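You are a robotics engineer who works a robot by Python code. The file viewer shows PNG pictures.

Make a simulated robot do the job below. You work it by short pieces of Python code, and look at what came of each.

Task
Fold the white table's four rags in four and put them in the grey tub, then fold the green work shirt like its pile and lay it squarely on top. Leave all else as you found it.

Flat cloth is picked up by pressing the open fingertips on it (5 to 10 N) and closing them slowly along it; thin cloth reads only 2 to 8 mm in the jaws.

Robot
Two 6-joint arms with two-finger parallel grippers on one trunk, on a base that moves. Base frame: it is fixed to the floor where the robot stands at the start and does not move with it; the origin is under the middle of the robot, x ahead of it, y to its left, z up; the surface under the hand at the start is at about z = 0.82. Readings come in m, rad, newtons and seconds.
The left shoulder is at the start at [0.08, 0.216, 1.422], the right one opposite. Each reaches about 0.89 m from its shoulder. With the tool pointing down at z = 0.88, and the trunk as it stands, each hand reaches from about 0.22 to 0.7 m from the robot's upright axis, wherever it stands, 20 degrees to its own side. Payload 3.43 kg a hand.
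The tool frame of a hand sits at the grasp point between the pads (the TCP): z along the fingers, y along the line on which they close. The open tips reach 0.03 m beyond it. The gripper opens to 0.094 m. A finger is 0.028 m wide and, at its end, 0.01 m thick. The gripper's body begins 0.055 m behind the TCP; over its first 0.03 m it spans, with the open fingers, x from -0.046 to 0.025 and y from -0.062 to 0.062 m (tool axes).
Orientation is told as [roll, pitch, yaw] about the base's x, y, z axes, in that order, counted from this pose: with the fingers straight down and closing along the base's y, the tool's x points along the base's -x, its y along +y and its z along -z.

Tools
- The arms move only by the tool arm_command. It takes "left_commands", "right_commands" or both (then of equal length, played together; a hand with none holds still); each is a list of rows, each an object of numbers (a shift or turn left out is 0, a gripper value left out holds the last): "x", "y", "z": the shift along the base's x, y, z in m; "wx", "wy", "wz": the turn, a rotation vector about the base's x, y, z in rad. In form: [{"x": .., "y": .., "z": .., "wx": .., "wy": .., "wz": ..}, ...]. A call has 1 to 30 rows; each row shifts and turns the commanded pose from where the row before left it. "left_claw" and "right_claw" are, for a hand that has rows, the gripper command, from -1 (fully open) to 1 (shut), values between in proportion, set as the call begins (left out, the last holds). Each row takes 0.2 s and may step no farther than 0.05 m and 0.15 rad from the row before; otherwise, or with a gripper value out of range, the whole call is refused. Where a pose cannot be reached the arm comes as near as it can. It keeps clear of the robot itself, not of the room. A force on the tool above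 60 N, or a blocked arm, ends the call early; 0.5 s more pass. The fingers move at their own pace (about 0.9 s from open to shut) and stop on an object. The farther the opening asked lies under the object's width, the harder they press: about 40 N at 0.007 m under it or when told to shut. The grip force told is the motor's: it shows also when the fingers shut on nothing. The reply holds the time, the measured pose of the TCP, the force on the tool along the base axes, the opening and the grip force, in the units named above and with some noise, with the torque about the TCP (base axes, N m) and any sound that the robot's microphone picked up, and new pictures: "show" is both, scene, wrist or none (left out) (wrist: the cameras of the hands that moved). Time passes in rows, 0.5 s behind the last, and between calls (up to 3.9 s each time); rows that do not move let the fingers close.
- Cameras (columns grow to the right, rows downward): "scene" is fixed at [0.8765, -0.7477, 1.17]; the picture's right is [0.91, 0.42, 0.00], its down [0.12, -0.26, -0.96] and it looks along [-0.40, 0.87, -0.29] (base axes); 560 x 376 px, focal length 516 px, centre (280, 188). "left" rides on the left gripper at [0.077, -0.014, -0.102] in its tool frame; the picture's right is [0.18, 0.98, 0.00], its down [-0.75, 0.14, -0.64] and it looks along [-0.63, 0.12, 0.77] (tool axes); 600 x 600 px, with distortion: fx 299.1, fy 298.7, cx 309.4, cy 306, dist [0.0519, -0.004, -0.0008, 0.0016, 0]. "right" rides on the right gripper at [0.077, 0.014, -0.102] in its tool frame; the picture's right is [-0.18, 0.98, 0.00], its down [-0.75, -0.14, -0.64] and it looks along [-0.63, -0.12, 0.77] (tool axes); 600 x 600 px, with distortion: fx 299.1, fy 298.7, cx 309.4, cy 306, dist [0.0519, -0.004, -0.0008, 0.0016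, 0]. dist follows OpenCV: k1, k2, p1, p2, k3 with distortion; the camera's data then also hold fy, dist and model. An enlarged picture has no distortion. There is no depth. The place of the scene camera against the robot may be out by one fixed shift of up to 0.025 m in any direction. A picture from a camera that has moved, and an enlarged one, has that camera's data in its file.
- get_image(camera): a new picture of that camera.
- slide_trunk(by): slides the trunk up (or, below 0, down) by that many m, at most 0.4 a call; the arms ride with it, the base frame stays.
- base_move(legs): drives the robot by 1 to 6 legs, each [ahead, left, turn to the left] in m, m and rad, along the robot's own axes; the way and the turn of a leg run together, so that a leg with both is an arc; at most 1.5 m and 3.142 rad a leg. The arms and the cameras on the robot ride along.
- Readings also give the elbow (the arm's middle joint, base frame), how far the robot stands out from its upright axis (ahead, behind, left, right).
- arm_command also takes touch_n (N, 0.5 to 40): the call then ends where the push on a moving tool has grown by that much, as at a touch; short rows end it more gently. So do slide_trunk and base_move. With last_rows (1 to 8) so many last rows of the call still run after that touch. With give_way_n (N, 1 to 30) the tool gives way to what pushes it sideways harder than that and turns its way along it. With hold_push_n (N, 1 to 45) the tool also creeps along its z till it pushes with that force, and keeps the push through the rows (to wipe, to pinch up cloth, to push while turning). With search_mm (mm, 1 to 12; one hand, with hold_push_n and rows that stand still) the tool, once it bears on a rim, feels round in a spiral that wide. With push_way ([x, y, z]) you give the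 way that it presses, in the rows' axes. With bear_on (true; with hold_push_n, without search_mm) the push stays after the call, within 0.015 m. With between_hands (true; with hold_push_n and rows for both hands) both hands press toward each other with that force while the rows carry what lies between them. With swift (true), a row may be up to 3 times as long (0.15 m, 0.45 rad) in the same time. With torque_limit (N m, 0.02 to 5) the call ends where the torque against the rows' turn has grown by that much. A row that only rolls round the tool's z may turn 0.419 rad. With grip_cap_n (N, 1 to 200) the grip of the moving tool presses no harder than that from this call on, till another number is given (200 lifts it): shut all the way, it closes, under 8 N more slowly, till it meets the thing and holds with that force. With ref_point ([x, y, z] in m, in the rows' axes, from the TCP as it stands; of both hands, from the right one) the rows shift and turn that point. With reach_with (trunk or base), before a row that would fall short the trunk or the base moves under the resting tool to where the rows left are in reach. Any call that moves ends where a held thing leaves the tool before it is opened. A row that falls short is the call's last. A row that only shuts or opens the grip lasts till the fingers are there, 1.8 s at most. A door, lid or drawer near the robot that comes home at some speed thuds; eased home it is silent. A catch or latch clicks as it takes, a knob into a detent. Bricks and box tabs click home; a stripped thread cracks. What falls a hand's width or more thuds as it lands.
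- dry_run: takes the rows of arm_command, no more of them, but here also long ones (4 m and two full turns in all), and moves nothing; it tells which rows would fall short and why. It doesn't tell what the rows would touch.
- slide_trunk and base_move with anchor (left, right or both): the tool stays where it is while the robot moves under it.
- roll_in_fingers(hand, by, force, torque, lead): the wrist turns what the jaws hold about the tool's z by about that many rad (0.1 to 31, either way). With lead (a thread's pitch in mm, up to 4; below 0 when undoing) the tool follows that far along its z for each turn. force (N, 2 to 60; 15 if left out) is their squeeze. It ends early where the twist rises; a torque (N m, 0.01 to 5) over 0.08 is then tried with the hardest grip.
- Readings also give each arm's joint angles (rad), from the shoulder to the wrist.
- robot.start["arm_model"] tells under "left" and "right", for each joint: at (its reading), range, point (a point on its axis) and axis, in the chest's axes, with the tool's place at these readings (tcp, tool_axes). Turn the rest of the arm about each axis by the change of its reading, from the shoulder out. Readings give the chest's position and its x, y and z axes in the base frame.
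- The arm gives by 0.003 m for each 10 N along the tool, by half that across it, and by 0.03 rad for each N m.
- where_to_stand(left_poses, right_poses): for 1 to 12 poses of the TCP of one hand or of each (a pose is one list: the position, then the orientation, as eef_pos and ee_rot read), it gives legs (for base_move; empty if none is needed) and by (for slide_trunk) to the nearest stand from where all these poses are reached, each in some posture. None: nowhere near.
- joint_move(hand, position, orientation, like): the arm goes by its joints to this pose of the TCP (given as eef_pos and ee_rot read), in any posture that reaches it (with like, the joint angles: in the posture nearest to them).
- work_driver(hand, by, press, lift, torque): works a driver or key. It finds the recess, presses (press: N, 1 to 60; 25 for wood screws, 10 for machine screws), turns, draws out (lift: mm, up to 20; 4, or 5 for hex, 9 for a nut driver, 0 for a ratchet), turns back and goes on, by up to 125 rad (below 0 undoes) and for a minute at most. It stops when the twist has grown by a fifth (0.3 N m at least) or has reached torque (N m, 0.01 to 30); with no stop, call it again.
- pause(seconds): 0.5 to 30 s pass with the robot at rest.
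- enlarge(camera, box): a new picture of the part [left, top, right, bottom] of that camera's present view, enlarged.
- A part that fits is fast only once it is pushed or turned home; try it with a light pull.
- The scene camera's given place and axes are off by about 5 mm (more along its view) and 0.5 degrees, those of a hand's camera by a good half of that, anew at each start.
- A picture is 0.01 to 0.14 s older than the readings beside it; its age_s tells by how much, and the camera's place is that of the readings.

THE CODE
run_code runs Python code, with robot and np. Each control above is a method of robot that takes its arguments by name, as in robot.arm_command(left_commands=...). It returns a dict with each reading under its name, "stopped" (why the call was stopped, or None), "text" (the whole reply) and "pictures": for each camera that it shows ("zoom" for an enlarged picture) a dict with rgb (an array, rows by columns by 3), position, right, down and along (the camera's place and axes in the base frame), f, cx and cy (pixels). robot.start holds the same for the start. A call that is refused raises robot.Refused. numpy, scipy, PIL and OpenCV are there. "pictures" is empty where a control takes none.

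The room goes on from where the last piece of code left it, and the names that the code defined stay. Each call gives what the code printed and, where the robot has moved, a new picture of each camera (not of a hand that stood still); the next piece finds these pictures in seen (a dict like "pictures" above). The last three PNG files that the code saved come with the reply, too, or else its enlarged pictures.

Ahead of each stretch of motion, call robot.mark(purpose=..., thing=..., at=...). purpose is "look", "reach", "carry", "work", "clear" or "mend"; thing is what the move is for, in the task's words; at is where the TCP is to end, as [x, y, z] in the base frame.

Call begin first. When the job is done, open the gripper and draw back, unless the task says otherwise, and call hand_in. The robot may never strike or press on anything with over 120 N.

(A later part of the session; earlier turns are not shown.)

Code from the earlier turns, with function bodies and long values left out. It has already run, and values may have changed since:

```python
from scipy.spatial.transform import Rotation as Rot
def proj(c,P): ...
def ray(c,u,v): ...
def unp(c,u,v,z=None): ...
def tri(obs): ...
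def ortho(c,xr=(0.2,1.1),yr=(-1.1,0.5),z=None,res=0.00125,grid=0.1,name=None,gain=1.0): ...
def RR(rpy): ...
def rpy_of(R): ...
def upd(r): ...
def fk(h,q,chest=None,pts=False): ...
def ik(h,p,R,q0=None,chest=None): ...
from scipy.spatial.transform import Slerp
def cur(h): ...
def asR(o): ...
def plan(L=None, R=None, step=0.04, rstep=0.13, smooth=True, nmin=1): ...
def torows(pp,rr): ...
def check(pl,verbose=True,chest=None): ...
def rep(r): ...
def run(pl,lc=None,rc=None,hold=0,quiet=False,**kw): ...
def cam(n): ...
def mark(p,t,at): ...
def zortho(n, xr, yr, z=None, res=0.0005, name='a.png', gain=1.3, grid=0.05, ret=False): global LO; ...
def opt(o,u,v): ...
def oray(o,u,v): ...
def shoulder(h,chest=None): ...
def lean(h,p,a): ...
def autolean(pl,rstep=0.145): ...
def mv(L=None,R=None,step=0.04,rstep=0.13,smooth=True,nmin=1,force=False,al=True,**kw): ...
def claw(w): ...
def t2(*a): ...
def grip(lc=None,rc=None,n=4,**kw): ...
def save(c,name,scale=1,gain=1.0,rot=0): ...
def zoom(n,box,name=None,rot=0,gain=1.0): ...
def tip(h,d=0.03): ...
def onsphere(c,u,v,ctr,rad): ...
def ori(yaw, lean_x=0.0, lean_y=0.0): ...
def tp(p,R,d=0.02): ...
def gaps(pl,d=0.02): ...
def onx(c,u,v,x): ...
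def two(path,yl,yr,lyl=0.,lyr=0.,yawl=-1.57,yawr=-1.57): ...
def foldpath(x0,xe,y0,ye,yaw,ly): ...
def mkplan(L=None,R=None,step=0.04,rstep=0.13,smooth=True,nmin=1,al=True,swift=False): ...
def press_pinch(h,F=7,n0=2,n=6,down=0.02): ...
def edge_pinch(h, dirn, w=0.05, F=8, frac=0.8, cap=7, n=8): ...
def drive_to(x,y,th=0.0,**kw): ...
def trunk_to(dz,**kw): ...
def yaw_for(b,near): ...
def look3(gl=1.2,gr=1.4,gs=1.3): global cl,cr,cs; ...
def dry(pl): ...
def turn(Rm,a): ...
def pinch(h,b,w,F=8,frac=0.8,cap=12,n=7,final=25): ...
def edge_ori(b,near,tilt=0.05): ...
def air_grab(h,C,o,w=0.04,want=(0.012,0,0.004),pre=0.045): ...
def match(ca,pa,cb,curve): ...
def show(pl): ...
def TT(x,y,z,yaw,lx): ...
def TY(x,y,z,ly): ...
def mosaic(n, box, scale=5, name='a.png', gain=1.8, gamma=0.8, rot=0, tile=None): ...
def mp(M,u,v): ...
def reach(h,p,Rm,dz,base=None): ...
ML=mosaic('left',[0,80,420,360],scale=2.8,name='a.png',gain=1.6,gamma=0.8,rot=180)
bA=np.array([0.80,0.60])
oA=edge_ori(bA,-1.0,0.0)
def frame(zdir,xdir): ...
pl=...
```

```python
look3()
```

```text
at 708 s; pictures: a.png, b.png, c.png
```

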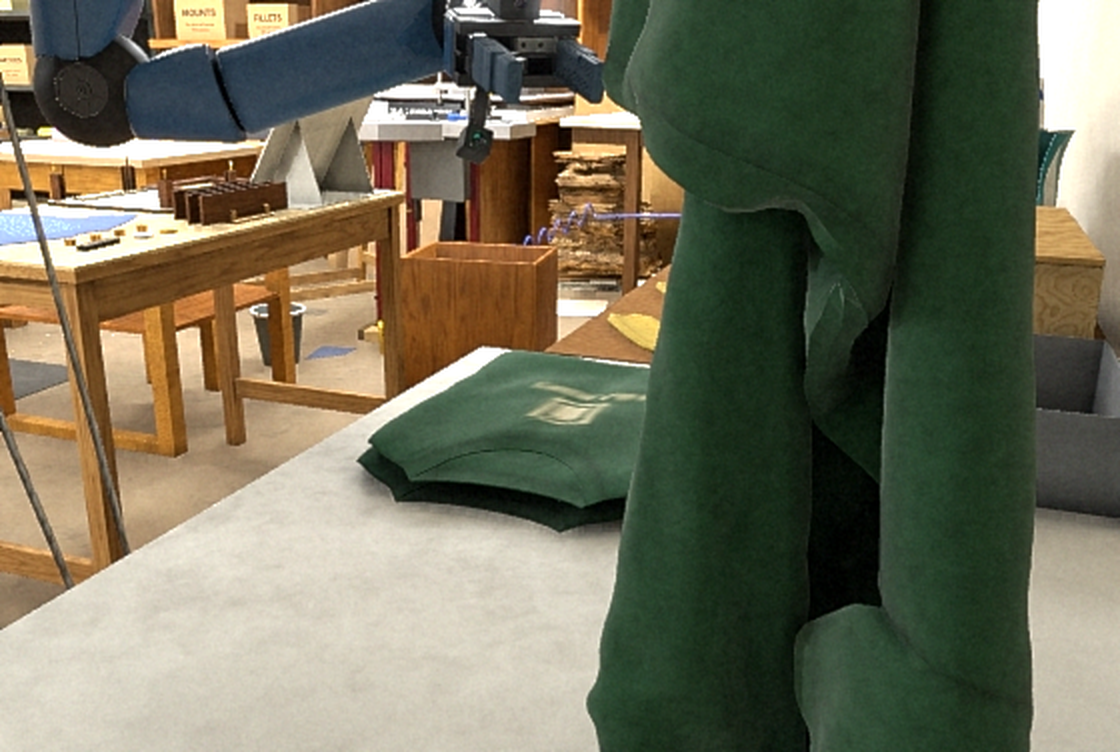

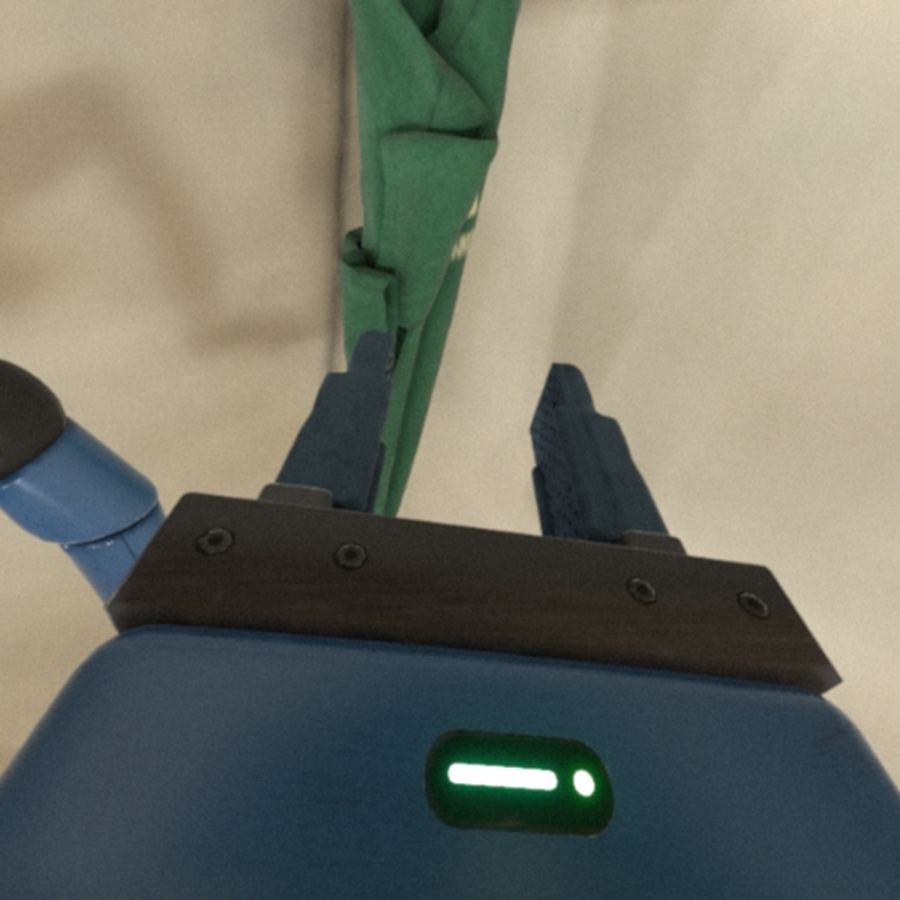

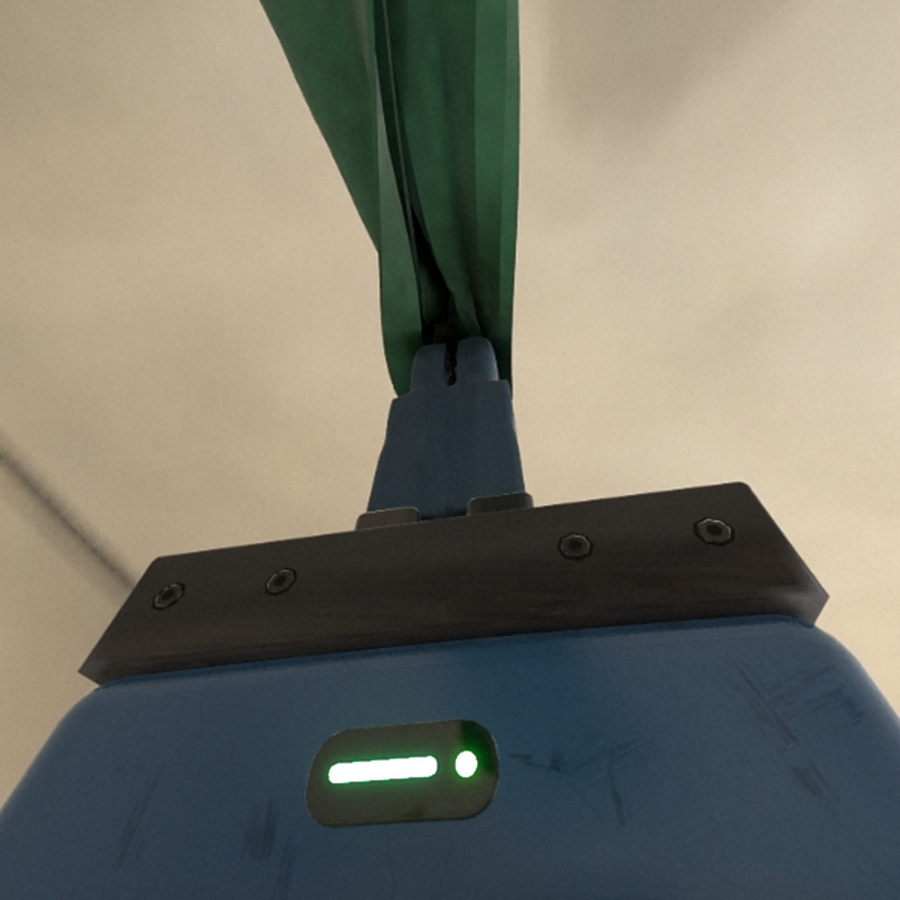

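```python
r=upd(robot.pause(seconds=4));rep(r)
ML=mosaic('left',[190,0,390,350],scale=3.2,name='a.png',gain=1.7,gamma=0.8,rot=180)
MS=mosaic('scene',[240,0,560,376],scale=2.8,name='b.png',gain=2.2,gamma=0.75)
```

```text
t=715.9 stop=None
  L p=[ 0.5339 -0.0599  1.1608] rot=[-0.009 -1.351 -0.782] F=[-2.3  1.6 -3.1] open=0.0500 g=0
  R p=[ 0.7598 -0.3995  1.581 ] rot=[ 0.    -1.498  0.004] F=[-5.8  0.3 -3. ] open=0.0022 g=23
at 716 s; pictures: scene, a.png, b.png
```

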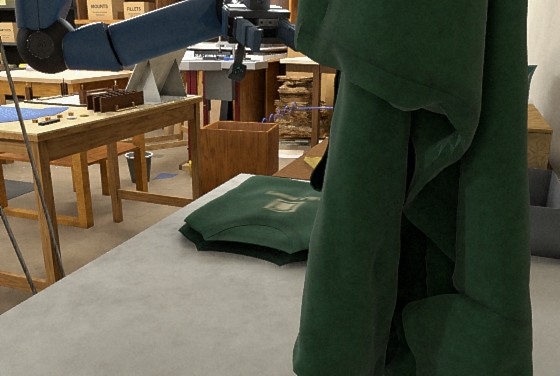

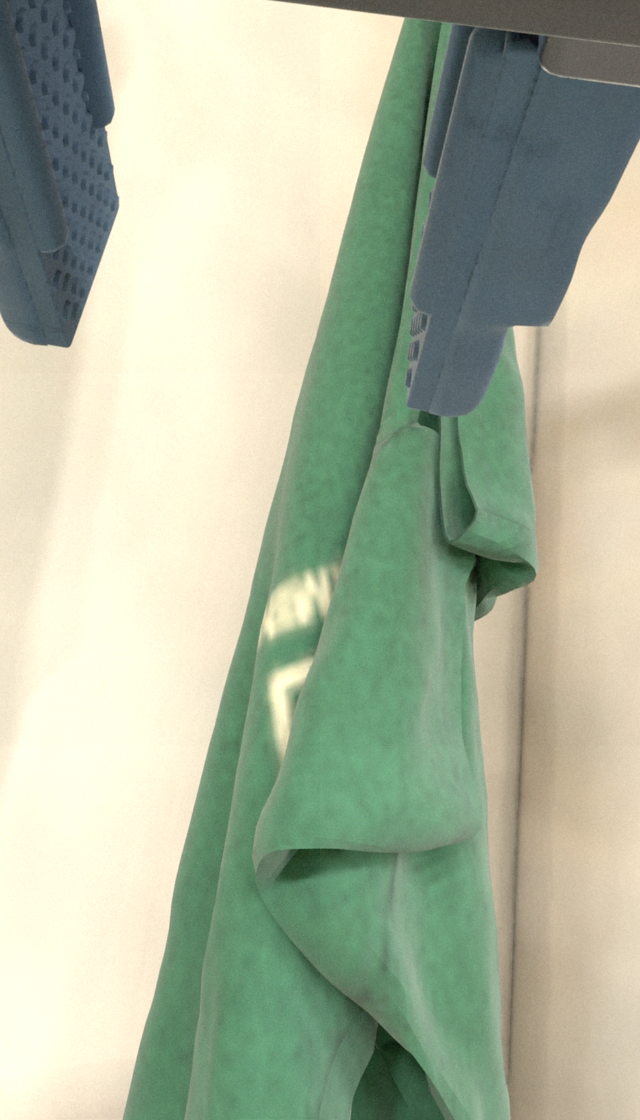

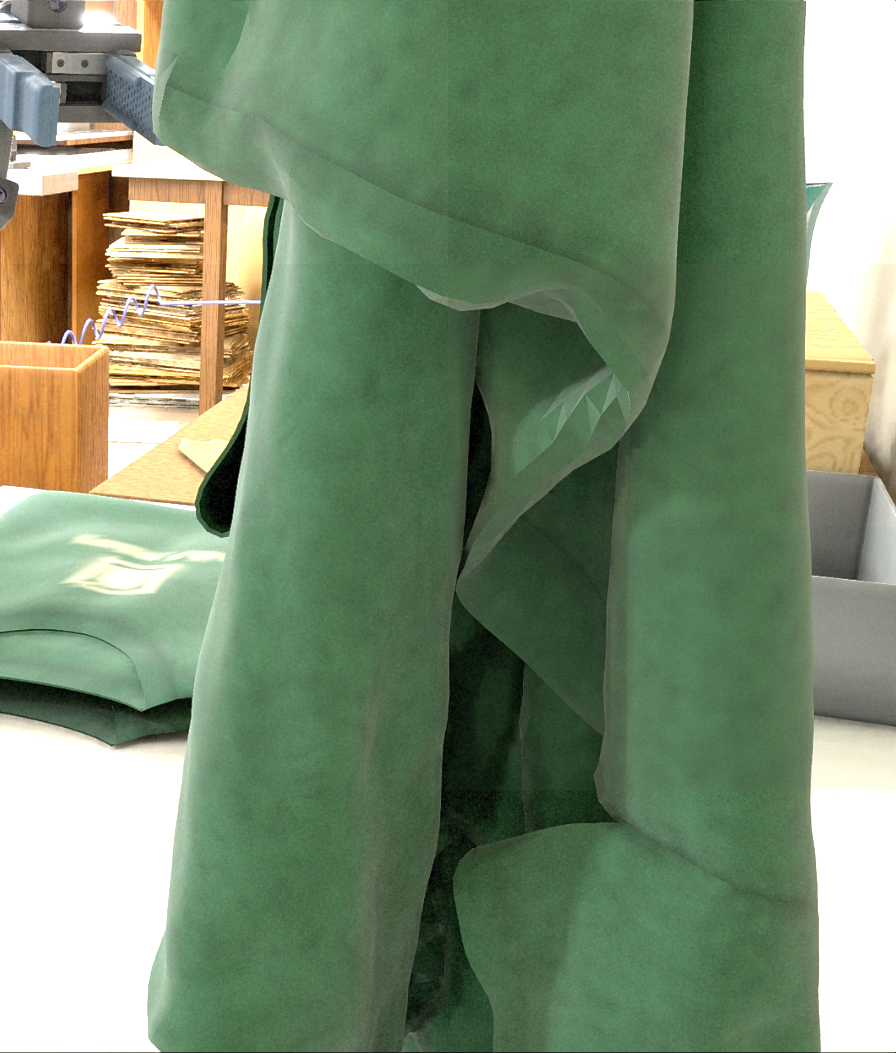

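```python
G=tip('right',0.02);print('grip',G.round(3))
def ray_m(m): return ray(*m)
def epi(ma,cb,zs): 
    d=ray(*ma);return [(round(t,2),(ma[0]['position']+d*t).round(3),proj(cb['c'],(ma[0]['position']+d*t)[None])[0]) for t in zs]
def toM(M,uv):
    u=(uv[0]-M['box'][0])*M['scale'];v=(uv[1]-M['box'][1])*M['scale']
    return (round(M['shape'][1]-1-u),round(M['shape'][0]-1-v)) if M['rot']==180 else (round(u),round(v))
for n_,a_ in (('C',(455,545)),('hem up',(476,512)),('bulge',(533,575)),('armpit',(412,425)),('cuff1',(257,875)),('cuff2',(480,830)),('neck',(378,1025))):
    print(n_,[(tuple(p_),toM(MS,uv)) for t,p_,uv in epi(mp(ML,*a_),MS,np.arange(0.46,0.62,0.03))])
```

```text
grip [ 0.78  -0.399  1.58 ]
C [((np.float64(0.719), np.float64(-0.353), np.float64(1.156)), (195, 139)), ((np.float64(0.737), np.float64(-0.376), np.float64(1.159)), (226, 130)), ((np.float64(0.755), np.float64(-0.4), np.float64(1.162)), (261, 120)), ((np.float64(0.774), np.float64(-0.424), np.float64(1.165)), (303, 108)), ((np.float64(0.792), np.float64(-0.448), np.float64(1.168)), (353, 94)), ((np.float64(0.81), np.float64(-0.471), np.float64(1.172)), (414, 76))]
hem up [((np.float64(0.712), np.float64(-0.356), np.float64(1.17)), (168, 85)), ((np.float64(0.73), np.float64(-0.38), np.float64(1.174)), (194, 69)), ((np.float64(0.747), np.float64(-0.404), np.float64(1.178)), (226, 49)), ((np.float64(0.765), np.float64(-0.428), np.float64(1.182)), (263, 26)), ((np.float64(0.782), np.float64(-0.452), np.float64(1.187)), (307, -1)), ((np.float64(0.8), np.float64(-0.476), np.float64(1.191)), (361, -35))]
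bulge [((np.float64(0.693), np.float64(-0.372), np.float64(1.15)), (83, 161)), ((np.float64(0.71), np.float64(-0.397), np.float64(1.153)), (97, 156)), ((np.float64(0.726), np.float64(-0.422), np.float64(1.155)), (114, 149)), ((np.float64(0.742), np.float64(-0.447), np.float64(1.158)), (134, 142)), ((np.float64(0.759), np.float64(-0.472), np.float64(1.161)), (157, 133)), ((np.float64(0.775), np.float64(-0.497), np.float64(1.164)), (186, 122))]
armpit [((np.float64(0.733), np.float64(-0.333), np.float64(1.201)), (268, -30)), ((np.float64(0.752), np.float64(-0.355), np.float64(1.207)), (310, -63)), ((np.float64(0.771), np.float64(-0.377), np.float64(1.213)), (358, -102)), ((np.float64(0.79), np.float64(-0.4), np.float64(1.22)), (415, -147)), ((np.float64(0.809), np.float64(-0.422), np.float64(1.226)), (483, -202)), ((np.float64(0.828), np.float64(-0.445), np.float64(1.232)), (566, -269))]
cuff1 [((np.float64(0.765), np.float64(-0.308), np.float64(1.03)), (370, 537)), ((np.float64(0.786), np.float64(-0.329), np.float64(1.025)), (418, 580)), ((np.float64(0.807), np.float64(-0.35), np.float64(1.02)), (472, 628)), ((np.float64(0.828), np.float64(-0.371), np.float64(1.015)), (533, 681)), ((np.float64(0.849), np.float64(-0.391), np.float64(1.011)), (602, 743)), ((np.float64(0.87), np.float64(-0.412), np.float64(1.006)), (682, 813))]
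cuff2 [((np.float64(0.706), np.float64(-0.363), np.float64(1.06)), (136, 469)), ((np.float64(0.723), np.float64(-0.387), np.float64(1.057)), (156, 505)), ((np.float64(0.74), np.float64(-0.411), np.float64(1.054)), (180, 548)), ((np.float64(0.758), np.float64(-0.436), np.float64(1.051)), (207, 596)), ((np.float64(0.775), np.float64(-0.46), np.float64(1.048)), (238, 653)), ((np.float64(0.792), np.float64(-0.485), np.float64(1.045)), (276, 720))]
neck [((np.float64(0.724), np.float64(-0.336), np.float64(1.001)), (221, 633)), ((np.float64(0.743), np.float64(-0.359), np.float64(0.994)), (250, 688)), ((np.float64(0.761), np.float64(-0.382), np.float64(0.987)), (283, 749)), ((np.float64(0.78), np.float64(-0.404), np.float64(0.98)), (320, 818)), ((np.float64(0.798), np.float64(-0.427), np.float64(0.973)), (363, 896)), ((np.float64(0.816), np.float64(-0.45), np.float64(0.966)), (411, 986))]
at 716 s; pictures: none, as the robot has not moved
```

```python
ML1=ML
mark('reach','green work shirt',[0.72,-0.33,1.0])
pl=mkplan(L=[([0.66,-0.09,1.06],[0,-1.2,-0.95]),([0.70,-0.13,1.02],[0,-1.2,-1.2])],step=0.035)
if check(pl) and dry(pl): run(pl)
ML2=mosaic('left',[120,0,480,350],scale=3.0,name='a.png',gain=1.7,gamma=0.8,rot=180)
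```

```text
left rows 7 worst 0.0000 m 0.000 rad at 2 max joint step 0.27 q [ 0.25  0.43  0.    0.94  1.22 -1.39 -1.71]
every row is in reach
t=717.9 stop=None
  L p=[ 0.7003 -0.1308  1.0204] rot=[ 0.002 -1.197 -1.209] F=[-2.1  1.3 -2.5] open=0.0500 g=0
  R p=[ 0.7595 -0.3997  1.5812] rot=[ 0.    -1.498  0.002] F=[-5.7  0.7 -2.1] open=0.0022 g=24
  left joints allow a turn about the tool's z of: [1.222, -4.712]
at 719 s; pictures: scene, left, a.png
```

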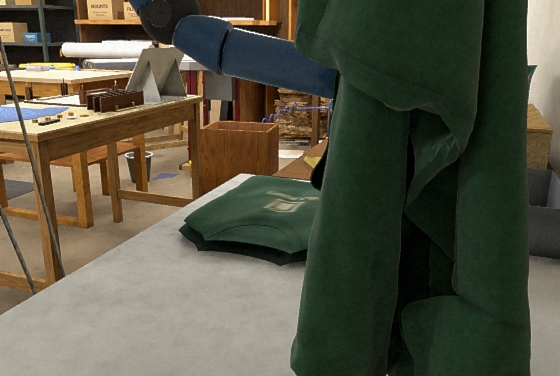

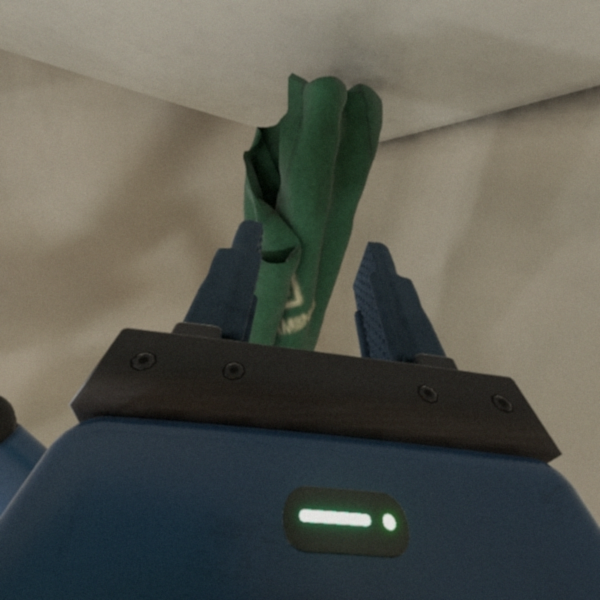

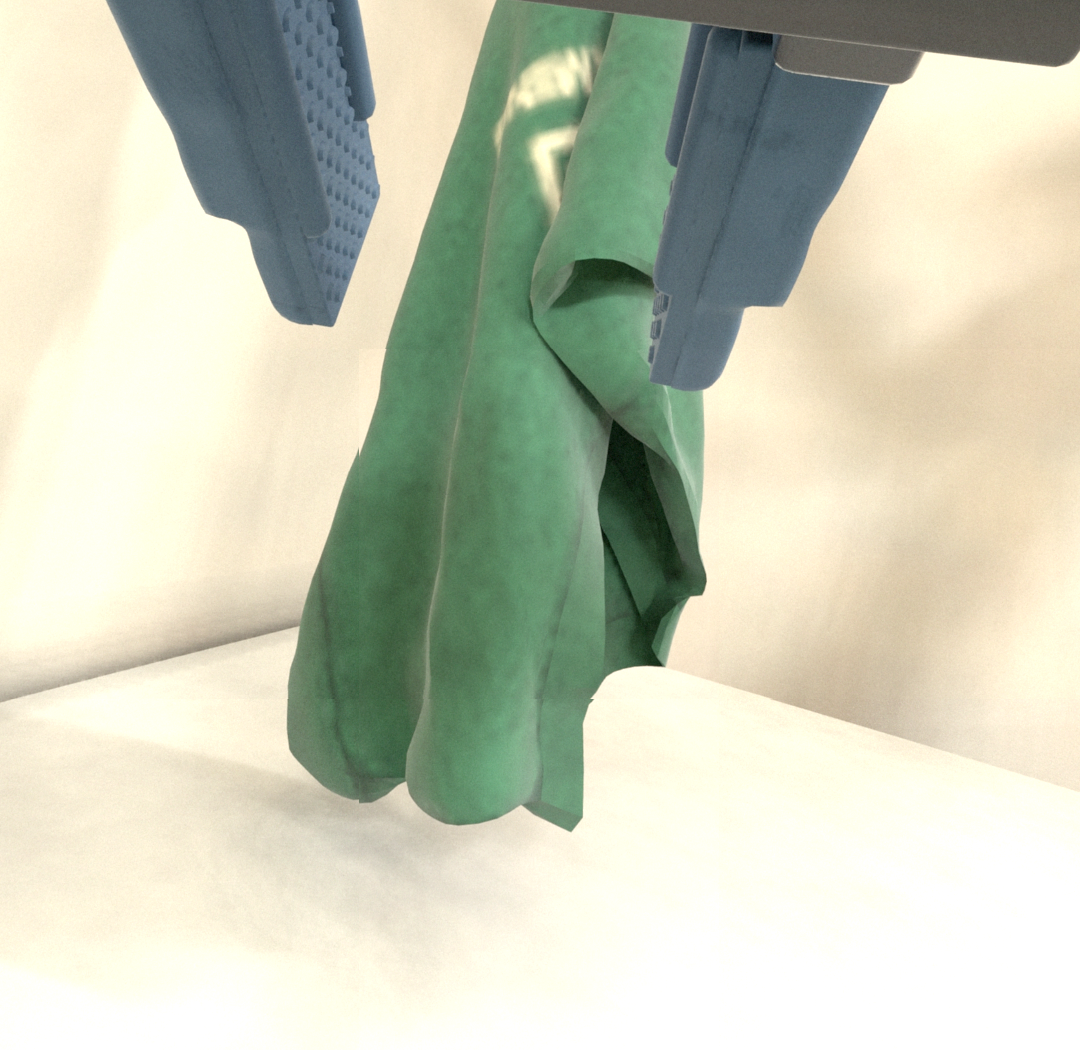

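```python
def matchM(Ma,pa,Mb,curve):
    curve=np.array(curve,float);best=None
    for i in range(len(curve)-1):
        for t in np.linspace(0,1,21):
            q=curve[i]*(1-t)+curve[i+1]*t;p_,e_=tri([mp(Ma,*pa),mp(Mb,*q)])
            if best is None or e_[0]<best[1]: best=(p_.round(4),e_[0],q.round())
    return best
cv_=[(533,315),(545,345),(578,385),(610,420),(645,447),(665,520),(690,592)]
for a_ in ((257,880),(270,915),(310,965),(345,995),(378,1020),(400,1045),(425,1085),(440,1115)):
    p_,e_,q_=matchM(ML1,a_,ML2,cv_);print(a_,p_,q_,round(e_,4),'dist to grip %.3f'%np.linalg.norm(p_-G))
ZA=mosaic('left',[215,120,325,290],scale=6,name='a.png',gain=2.0,gamma=0.75,rot=180)
```

```text
(257, 880) [ 0.7818 -0.3259  1.0244] [533. 315.] 0.0004 dist to grip 0.560
(270, 915) [ 0.7777 -0.3313  1.0152] [544. 344.] 0.0001 dist to grip 0.568
(310, 965) [ 0.7682 -0.3465  1.0033] [578. 385.] 0.0002 dist to grip 0.579
(345, 995) [ 0.7624 -0.362   0.9957] [604. 413.] 0.0001 dist to grip 0.585
(378, 1020) [ 0.7564 -0.3753  0.9901] [628. 434.] 0.0 dist to grip 0.590
(400, 1045) [ 0.7501 -0.3816  0.9851] [646. 451.] 0.0002 dist to grip 0.595
(425, 1085) [ 0.7496 -0.3977  0.9736] [655. 484.] 0.0003 dist to grip 0.607
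(440, 1115) [ 0.7485 -0.407   0.9648] [662. 509.] 0.0001 dist to grip 0.616
at 720 s; pictures: a.png
```

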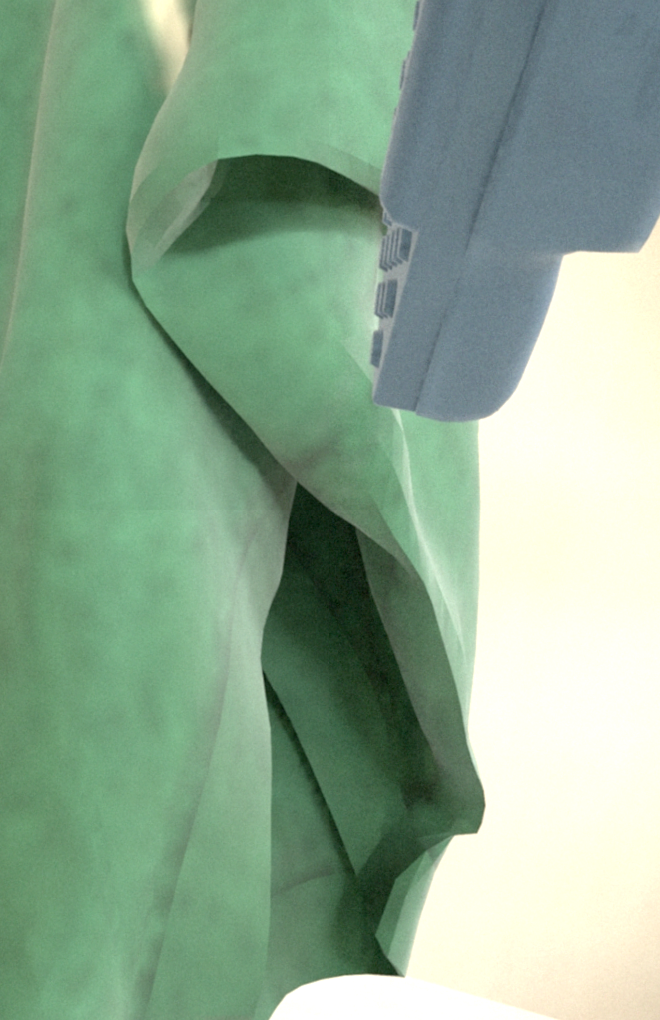

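```python
oG=RR([0,-1.53,-1.3]);Eg=np.array([0.750,-0.386,0.982])
Gt=Eg+oG[:,1]*0.002+oG[:,2]*0.004
pl=mkplan(L=[(Gt-oG[:,2]*0.12+[0,0,0.008],RR([0,-1.45,-1.3])),(Gt-oG[:,2]*0.06,oG)],step=0.03)
if check(pl) and dry(pl): run(pl,lc=claw(0.031))
ML3=mosaic('left',[215,90,420,330],scale=4.5,name='a.png',gain=2.0,gamma=0.75,rot=180)
print(toM(ML3,proj(ML3['c'],Eg[None])[0]))
```

```text
left rows 7 worst 0.0285 m 0.132 rad at 7 max joint step 0.34 q [-0.13  0.7   0.    0.22  1.77 -1.1  -2.25]
(708, 599)
at 720 s; pictures: a.png
```

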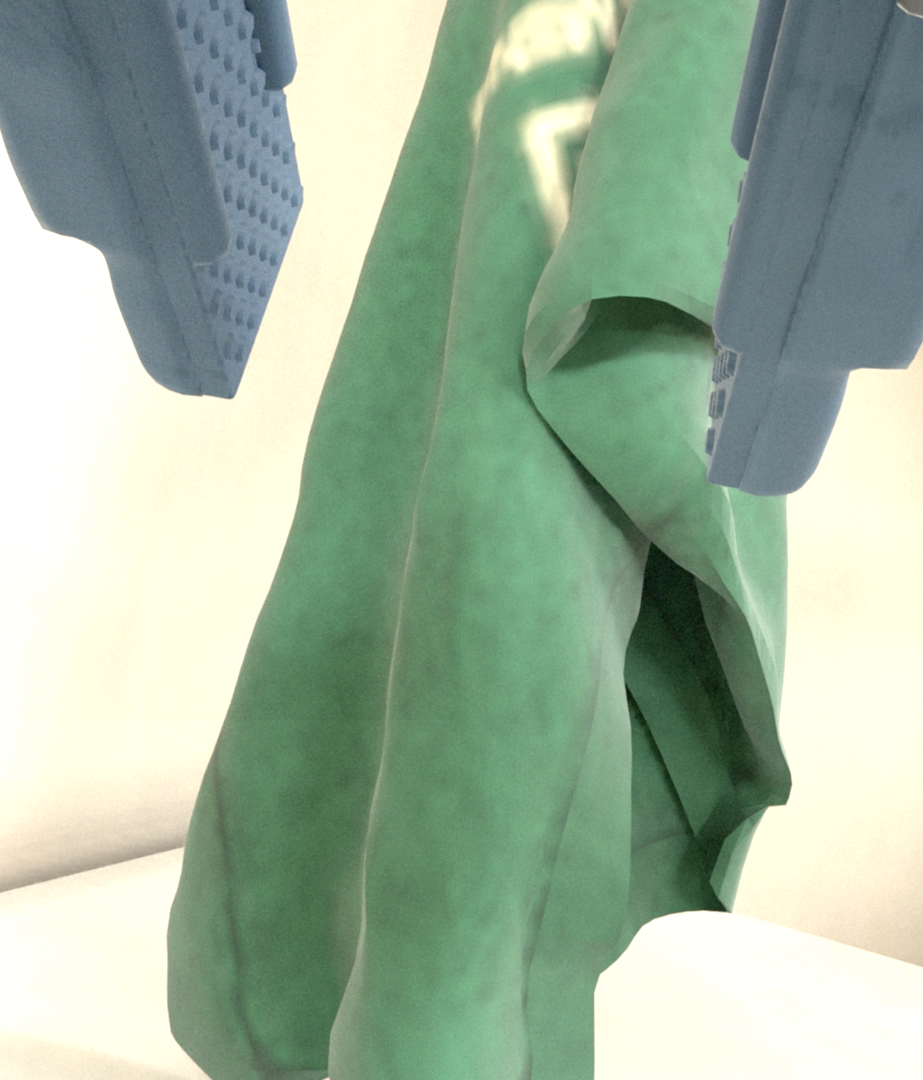

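```python
print(reach('left',Gt,oG,-0.09),reach('right',cur('right')[0],cur('right')[1],-0.09))
trunk_to(-0.09,anchor='both')
pl=mkplan(L=[(Gt-oG[:,2]*0.12+[0,0,0.008],RR([0,-1.45,-1.3])),(Gt-oG[:,2]*0.06,oG)],step=0.03)
if check(pl) and dry(pl): run(pl,lc=claw(0.031))
ML3=mosaic('left',[215,90,420,330],scale=4.5,name='a.png',gain=2.0,gamma=0.75,rot=180)
print(toM(ML3,proj(ML3['c'],Eg[None])[0]))
```

```text
(array([-0.22,  0.63,  0.  ,  0.84,  1.58, -1.08, -1.67]), np.float64(0.0), np.float64(0.0)) (array([-0.26,  1.33,  0.  ,  1.77, -0.26, -1.6 ,  0.01]), np.float64(0.0), np.float64(0.0))
t=722.5 stop=None
  L p=[ 0.7009 -0.1308  1.0211] rot=[-0.002 -1.196 -1.206] F=[-0.8  1.6 -2.8] open=0.0500 g=0
  R p=[ 0.7605 -0.3999  1.5815] rot=[ 0.    -1.496  0.004] F=[-6.1  1.3 -2.2] open=0.0022 g=24
left rows 7 worst 0.0000 m 0.000 rad at 4 max joint step 0.11 q [-0.12  0.52  0.    1.02  1.54 -1.18 -1.58]
every row is in reach
t=724.7 stop=None
  L p=[ 0.7367 -0.3309  0.9834] rot=[ 0.016 -1.531 -1.316] F=[-1.6  3.2 -4. ] open=0.0321 g=0
  R p=[ 0.7602 -0.3996  1.581 ] rot=[-0.004 -1.497  0.005] F=[-6.   0.8 -2.7] open=0.0022 g=23
  left joints allow a turn about the tool's z of: [1.396, -4.538]
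(517, 418)
at 726 s; pictures: scene, left, a.png
```

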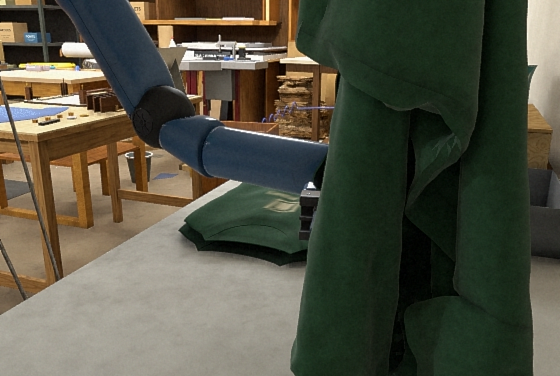

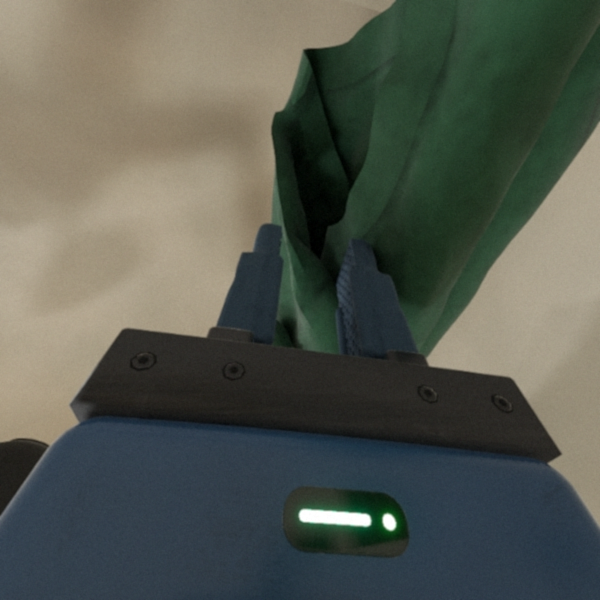

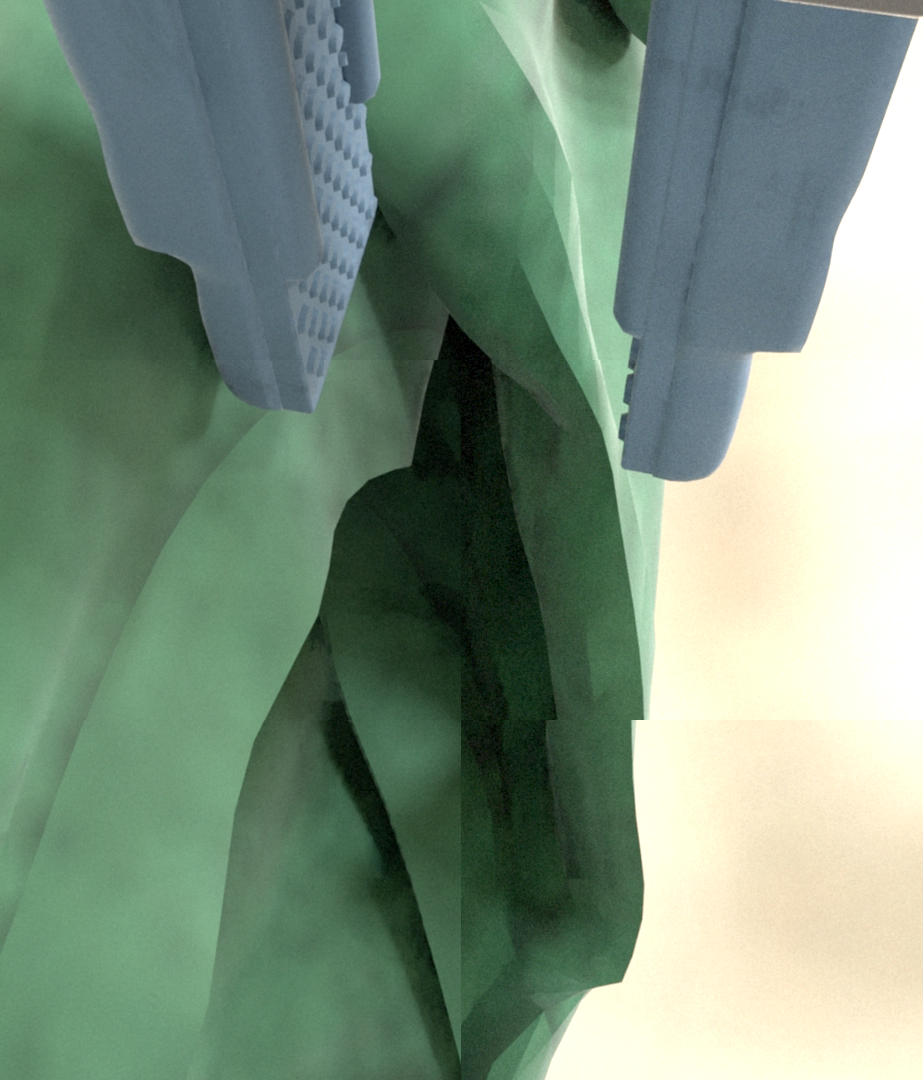

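```python
Gt2=Gt-oG[:,1]*0.004+[0,0,-0.006]+oG[:,2]*0.006
mv(L=[(Gt2-oG[:,2]*0.05,oG),(Gt2,oG)],step=0.012,lc=claw(0.027))
zoom('left',[215,120,420,325],'a.png',gain=2.4,rot=180);
```

```text
t=728.4 stop=None
  L p=[ 0.7502 -0.3967  0.9755] rot=[ 0.01  -1.531 -1.311] F=[-2.5  2.8 -2.1] open=0.0270 g=0
  R p=[ 0.7604 -0.4     1.5808] rot=[ 0.    -1.496  0.004] F=[-6.   0.9 -2.5] open=0.0022 g=23
  left joints allow a turn about the tool's z of: [1.222, -4.712]
at 728 s; pictures: scene, left, a.png
```

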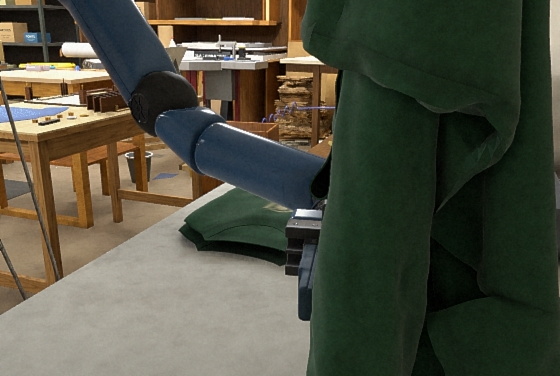

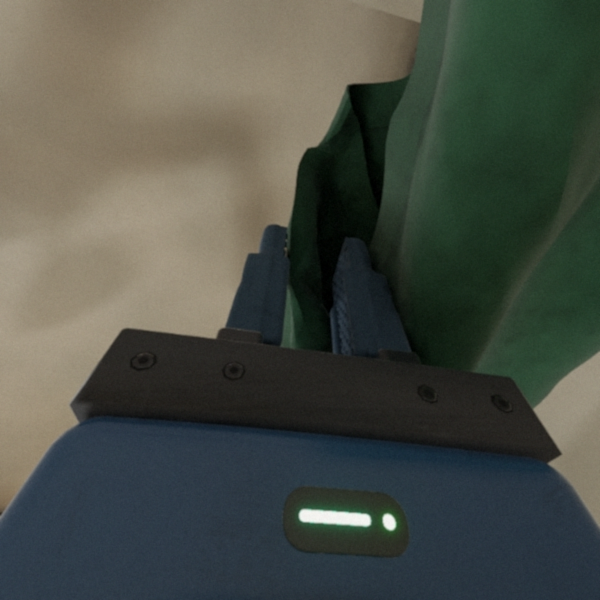

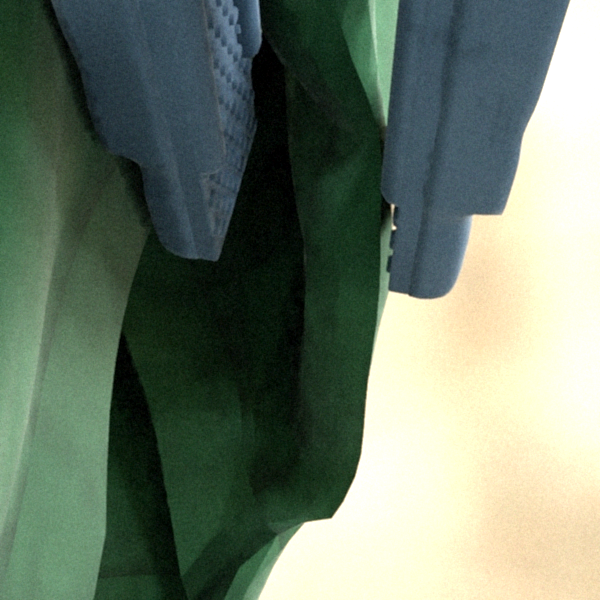

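```python
grip(lc=1,n=4,grip_cap_n=25)
zoom('left',[215,120,420,325],'a.png',gain=2.4,rot=180);
print('gap',np.linalg.norm(tip('left',0.018)-tip('right',0.02)))
```

```text
t=733.3 stop=None
  L p=[ 0.7503 -0.3968  0.9755] rot=[-0.054 -1.529 -1.248] F=[-0.1  2.5 -3.2] open=0.0064 g=35
  R p=[ 0.7604 -0.4     1.5808] rot=[ 0.    -1.496  0.002] F=[-5.9  0.7 -2.3] open=0.0022 g=23
  left joints allow a turn about the tool's z of: [1.222, -4.712]
gap 0.6052504344843384
at 733 s; pictures: scene, left, a.png
```

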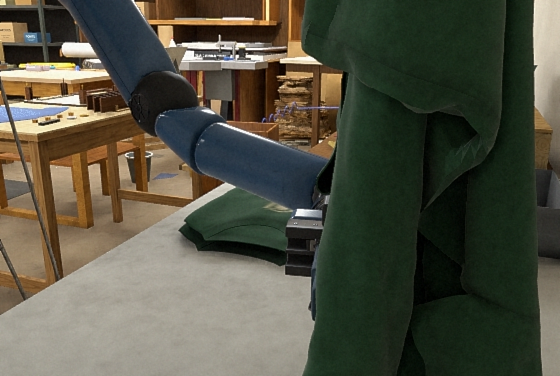

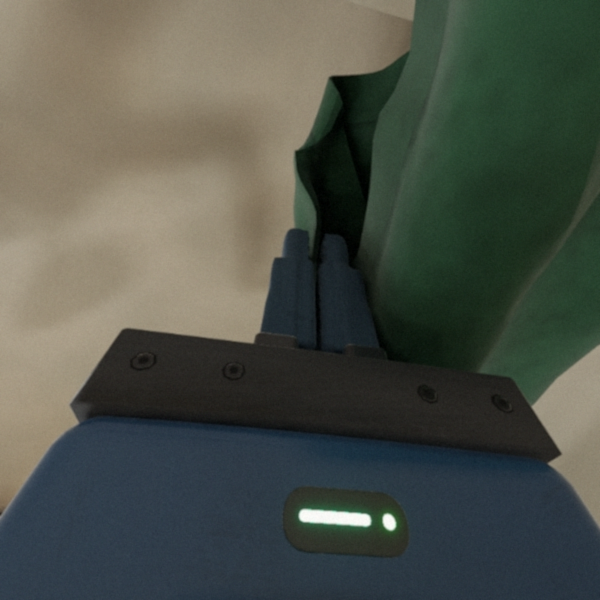

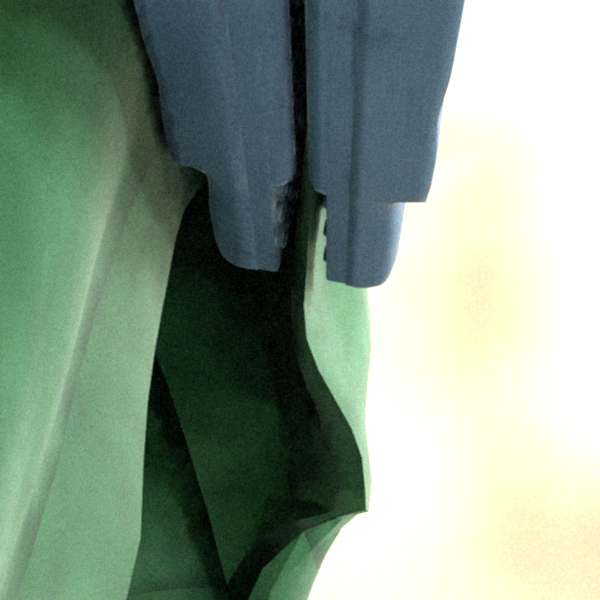

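```python
def sl_(A,B,t): return Slerp([0,1],Rot.from_matrix([asR(A),asR(B)]))(t).as_matrix()
pL,RL_=cur('left');pR,RR_=cur('right')
tL=tip('left',0.02);tR=tip('right',0.02)
oLe=frame([0.45,-0.72,-0.5],[0,0.57,-0.82]);oRe=ori(0.0,1.25,-0.1)
c0=(tL+tR)/2;c1=np.array([0.735,-0.49,1.40])
LW=[];RW=[]
for t in (0.2,0.4,0.6,0.8,1.0):
    a=t*np.pi/2;c_=c0+(c1-c0)*t;d=np.array([-0.05,np.sin(a),-np.cos(a)]);d/=np.linalg.norm(d);hl=0.296-0.004*t
    LW.append(tp(c_+d*hl,sl_(RL_,oLe,t)));RW.append(tp(c_-d*hl,sl_(RR_,oRe,t)))
pl=mkplan(L=LW,R=RW,step=0.035);print(gaps(pl,0.02));show(pl);dry(pl)
```

```text
[0.605 0.598 0.593 0.59  0.59  0.589 0.589 0.589 0.588 0.588 0.587 0.587
 0.587 0.584 0.583 0.583 0.584]
l 0 [ 0.75  -0.397  0.976] [ 0.27 -0.96 -0.04] [-0.23  0.63  0.    0.8   1.6  -1.07 -1.7 ] 0.000 0.00
l 1 [ 0.747 -0.372  0.987] [ 0.28 -0.96 -0.07] [-0.19  0.57  0.    0.97  1.51 -1.1  -1.58] 0.000 0.00
l 2 [ 0.744 -0.347  1.001] [ 0.29 -0.95 -0.1 ] [-0.15  0.53  0.    1.1   1.43 -1.14 -1.48] 0.000 0.00
l 3 [ 0.742 -0.323  1.017] [ 0.3  -0.94 -0.13] [-0.11  0.5   0.    1.22  1.36 -1.19 -1.39] 0.000 0.00
l 4 [ 0.739 -0.3    1.036] [ 0.31 -0.94 -0.17] [-0.07  0.49  0.    1.33  1.3  -1.24 -1.31] 0.000 0.00
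l 5 [ 0.736 -0.277  1.06 ] [ 0.33 -0.92 -0.2 ] [-0.03  0.48  0.    1.43  1.25 -1.3  -1.23] 0.000 0.00
l 6 [ 0.734 -0.255  1.085] [ 0.34 -0.91 -0.24] [ 0.01  0.49  0.    1.52  1.2  -1.37 -1.15] 0.000 0.00
l 7 [ 0.731 -0.237  1.113] [ 0.35 -0.9  -0.27] [ 0.04  0.52  0.    1.59  1.17 -1.44 -1.07] 0.000 0.00
l 8 [ 0.729 -0.22   1.143] [ 0.36 -0.88 -0.3 ] [ 0.07  0.55  0.    1.66  1.14 -1.51 -1.  ] 0.000 0.00
l 9 [ 0.727 -0.206  1.175] [ 0.38 -0.87 -0.33] [ 0.09  0.6   0.    1.71  1.11 -1.57 -0.93] 0.000 0.00
l 10 [ 0.724 -0.196  1.207] [ 0.39 -0.85 -0.36] [ 0.1   0.65  0.    1.75  1.09 -1.64 -0.86] 0.000 0.00
l 11 [ 0.722 -0.187  1.24 ] [ 0.4  -0.83 -0.39] [ 0.12  0.72  0.    1.78  1.08 -1.7  -0.8 ] 0.000 0.00
l 12 [ 0.72  -0.181  1.274] [ 0.41 -0.81 -0.41] [ 0.12  0.79  0.    1.8   1.06 -1.76 -0.74] 0.000 0.00
l 13 [ 0.718 -0.179  1.308] [ 0.42 -0.79 -0.44] [ 0.12  0.87  0.    1.8   1.04 -1.82 -0.68] 0.000 0.00
l 14 [ 0.715 -0.18   1.342] [ 0.44 -0.77 -0.46] [ 0.11  0.96  0.    1.8   1.03 -1.87 -0.63] 0.000 0.00
l 15 [ 0.713 -0.181  1.376] [ 0.45 -0.75 -0.48] [ 0.1   1.05  0.    1.78  1.01 -1.92 -0.59] 0.000 0.00
l 16 [ 0.711 -0.184  1.41 ] [ 0.46 -0.73 -0.51] [ 0.09  1.14  0.    1.74  0.98 -1.97 -0.56] 0.000 0.00
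r 0 [ 0.76  -0.4    1.581] [ 1.    0.   -0.07] [-0.26  1.32  0.    1.78 -0.25 -1.6   0.01] 0.000 0.00
r 1 [ 0.76  -0.434  1.583] [ 1.   -0.   -0.09] [-0.18  1.33  0.    1.79 -0.18 -1.64 -0.  ] 0.000 0.00
r 2 [ 0.758 -0.468  1.584] [ 0.99 -0.01 -0.1 ] [-0.09  1.34  0.    1.8  -0.1  -1.67 -0.01] 0.000 0.00
r 3 [ 0.757 -0.502  1.584] [ 0.99 -0.01 -0.12] [-0.01  1.35  0.    1.8  -0.02 -1.7  -0.01] 0.000 0.00
r 4 [ 0.755 -0.537  1.583] [ 0.99 -0.02 -0.13] [ 0.07  1.35  0.    1.8   0.06 -1.72 -0.02] 0.000 0.00
r 5 [ 0.753 -0.571  1.578] [ 0.99 -0.02 -0.15] [ 0.16  1.35  0.    1.8   0.14 -1.72 -0.02] 0.000 0.00
r 6 [ 0.75  -0.604  1.57 ] [ 0.99 -0.03 -0.17] [ 0.24  1.34  0.    1.79  0.21 -1.73 -0.03] 0.000 0.00
r 7 [ 0.748 -0.634  1.561] [ 0.98 -0.03 -0.18] [ 0.31  1.32  0.    1.78  0.27 -1.72 -0.04] 0.000 0.00
r 8 [ 0.746 -0.662  1.547] [ 0.98 -0.04 -0.2 ] [ 0.37  1.3   0.    1.78  0.33 -1.71 -0.06] 0.000 0.00
r 9 [ 0.744 -0.686  1.532] [ 0.98 -0.04 -0.21] [ 0.42  1.27  0.    1.78  0.37 -1.7  -0.08] 0.000 0.00
r 10 [ 0.742 -0.708  1.517] [ 0.97 -0.05 -0.23] [ 0.47  1.24  0.    1.77  0.41 -1.69 -0.1 ] 0.000 0.00
r 11 [ 0.74  -0.727  1.5  ] [ 0.97 -0.05 -0.24] [ 0.5   1.21  0.    1.77  0.44 -1.68 -0.12] 0.000 0.00
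r 12 [ 0.738 -0.743  1.482] [ 0.96 -0.06 -0.26] [ 0.54  1.18  0.    1.78  0.46 -1.66 -0.15] 0.000 0.00
r 13 [ 0.736 -0.755  1.463] [ 0.96 -0.06 -0.27] [ 0.56  1.14  0.    1.78  0.48 -1.65 -0.17] 0.000 0.00
r 14 [ 0.734 -0.766  1.445] [ 0.96 -0.07 -0.28] [ 0.58  1.1   0.    1.79  0.49 -1.64 -0.19] 0.000 0.00
r 15 [ 0.732 -0.774  1.426] [ 0.95 -0.07 -0.3 ] [ 0.59  1.07  0.    1.8   0.49 -1.63 -0.21] 0.000 0.00
r 16 [ 0.731 -0.78   1.406] [ 0.95 -0.08 -0.31] [ 0.6   1.03  0.    1.81  0.49 -1.62 -0.23] 0.000 0.00
every row is in reach
at 737 s; pictures: scene
```

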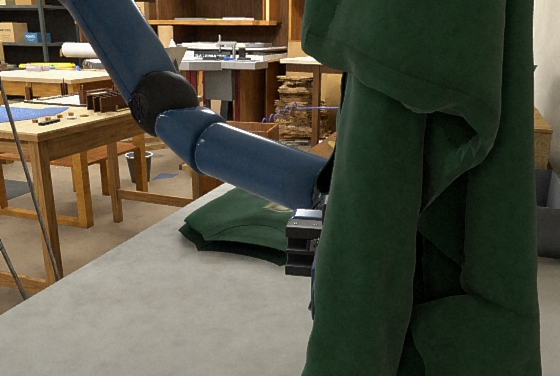

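```python
mark('work','green work shirt',[0.711,-0.184,1.41])
run(pl)
```

```text
t=741.8 stop=None
  L p=[ 0.7118 -0.1841  1.4097] rot=[ 0.485 -0.965 -1.576] F=[-0.7  1.9 -4.4] open=0.0066 g=35
  R p=[ 0.7298 -0.7794  1.4064] rot=[-0.244 -1.246  0.175] F=[-4.2 -0.4 -0.4] open=0.0022 g=23
  left joints allow a turn about the tool's z of: [2.443, -3.491]
  right joints allow a turn about the tool's z of: [3.142, -2.793]
at 742 s; pictures: scene, right, left
```

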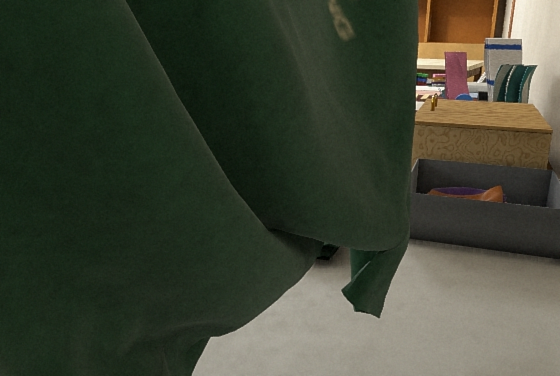

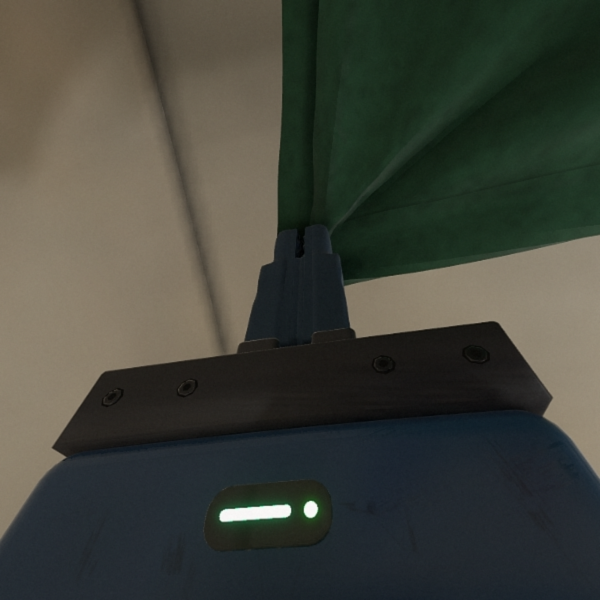

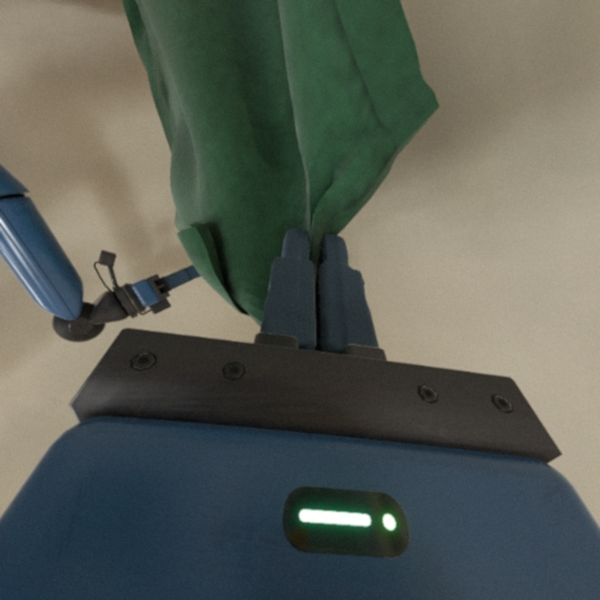

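```python
look3()
```

```text
at 743 s; pictures: a.png, b.png, c.png
```

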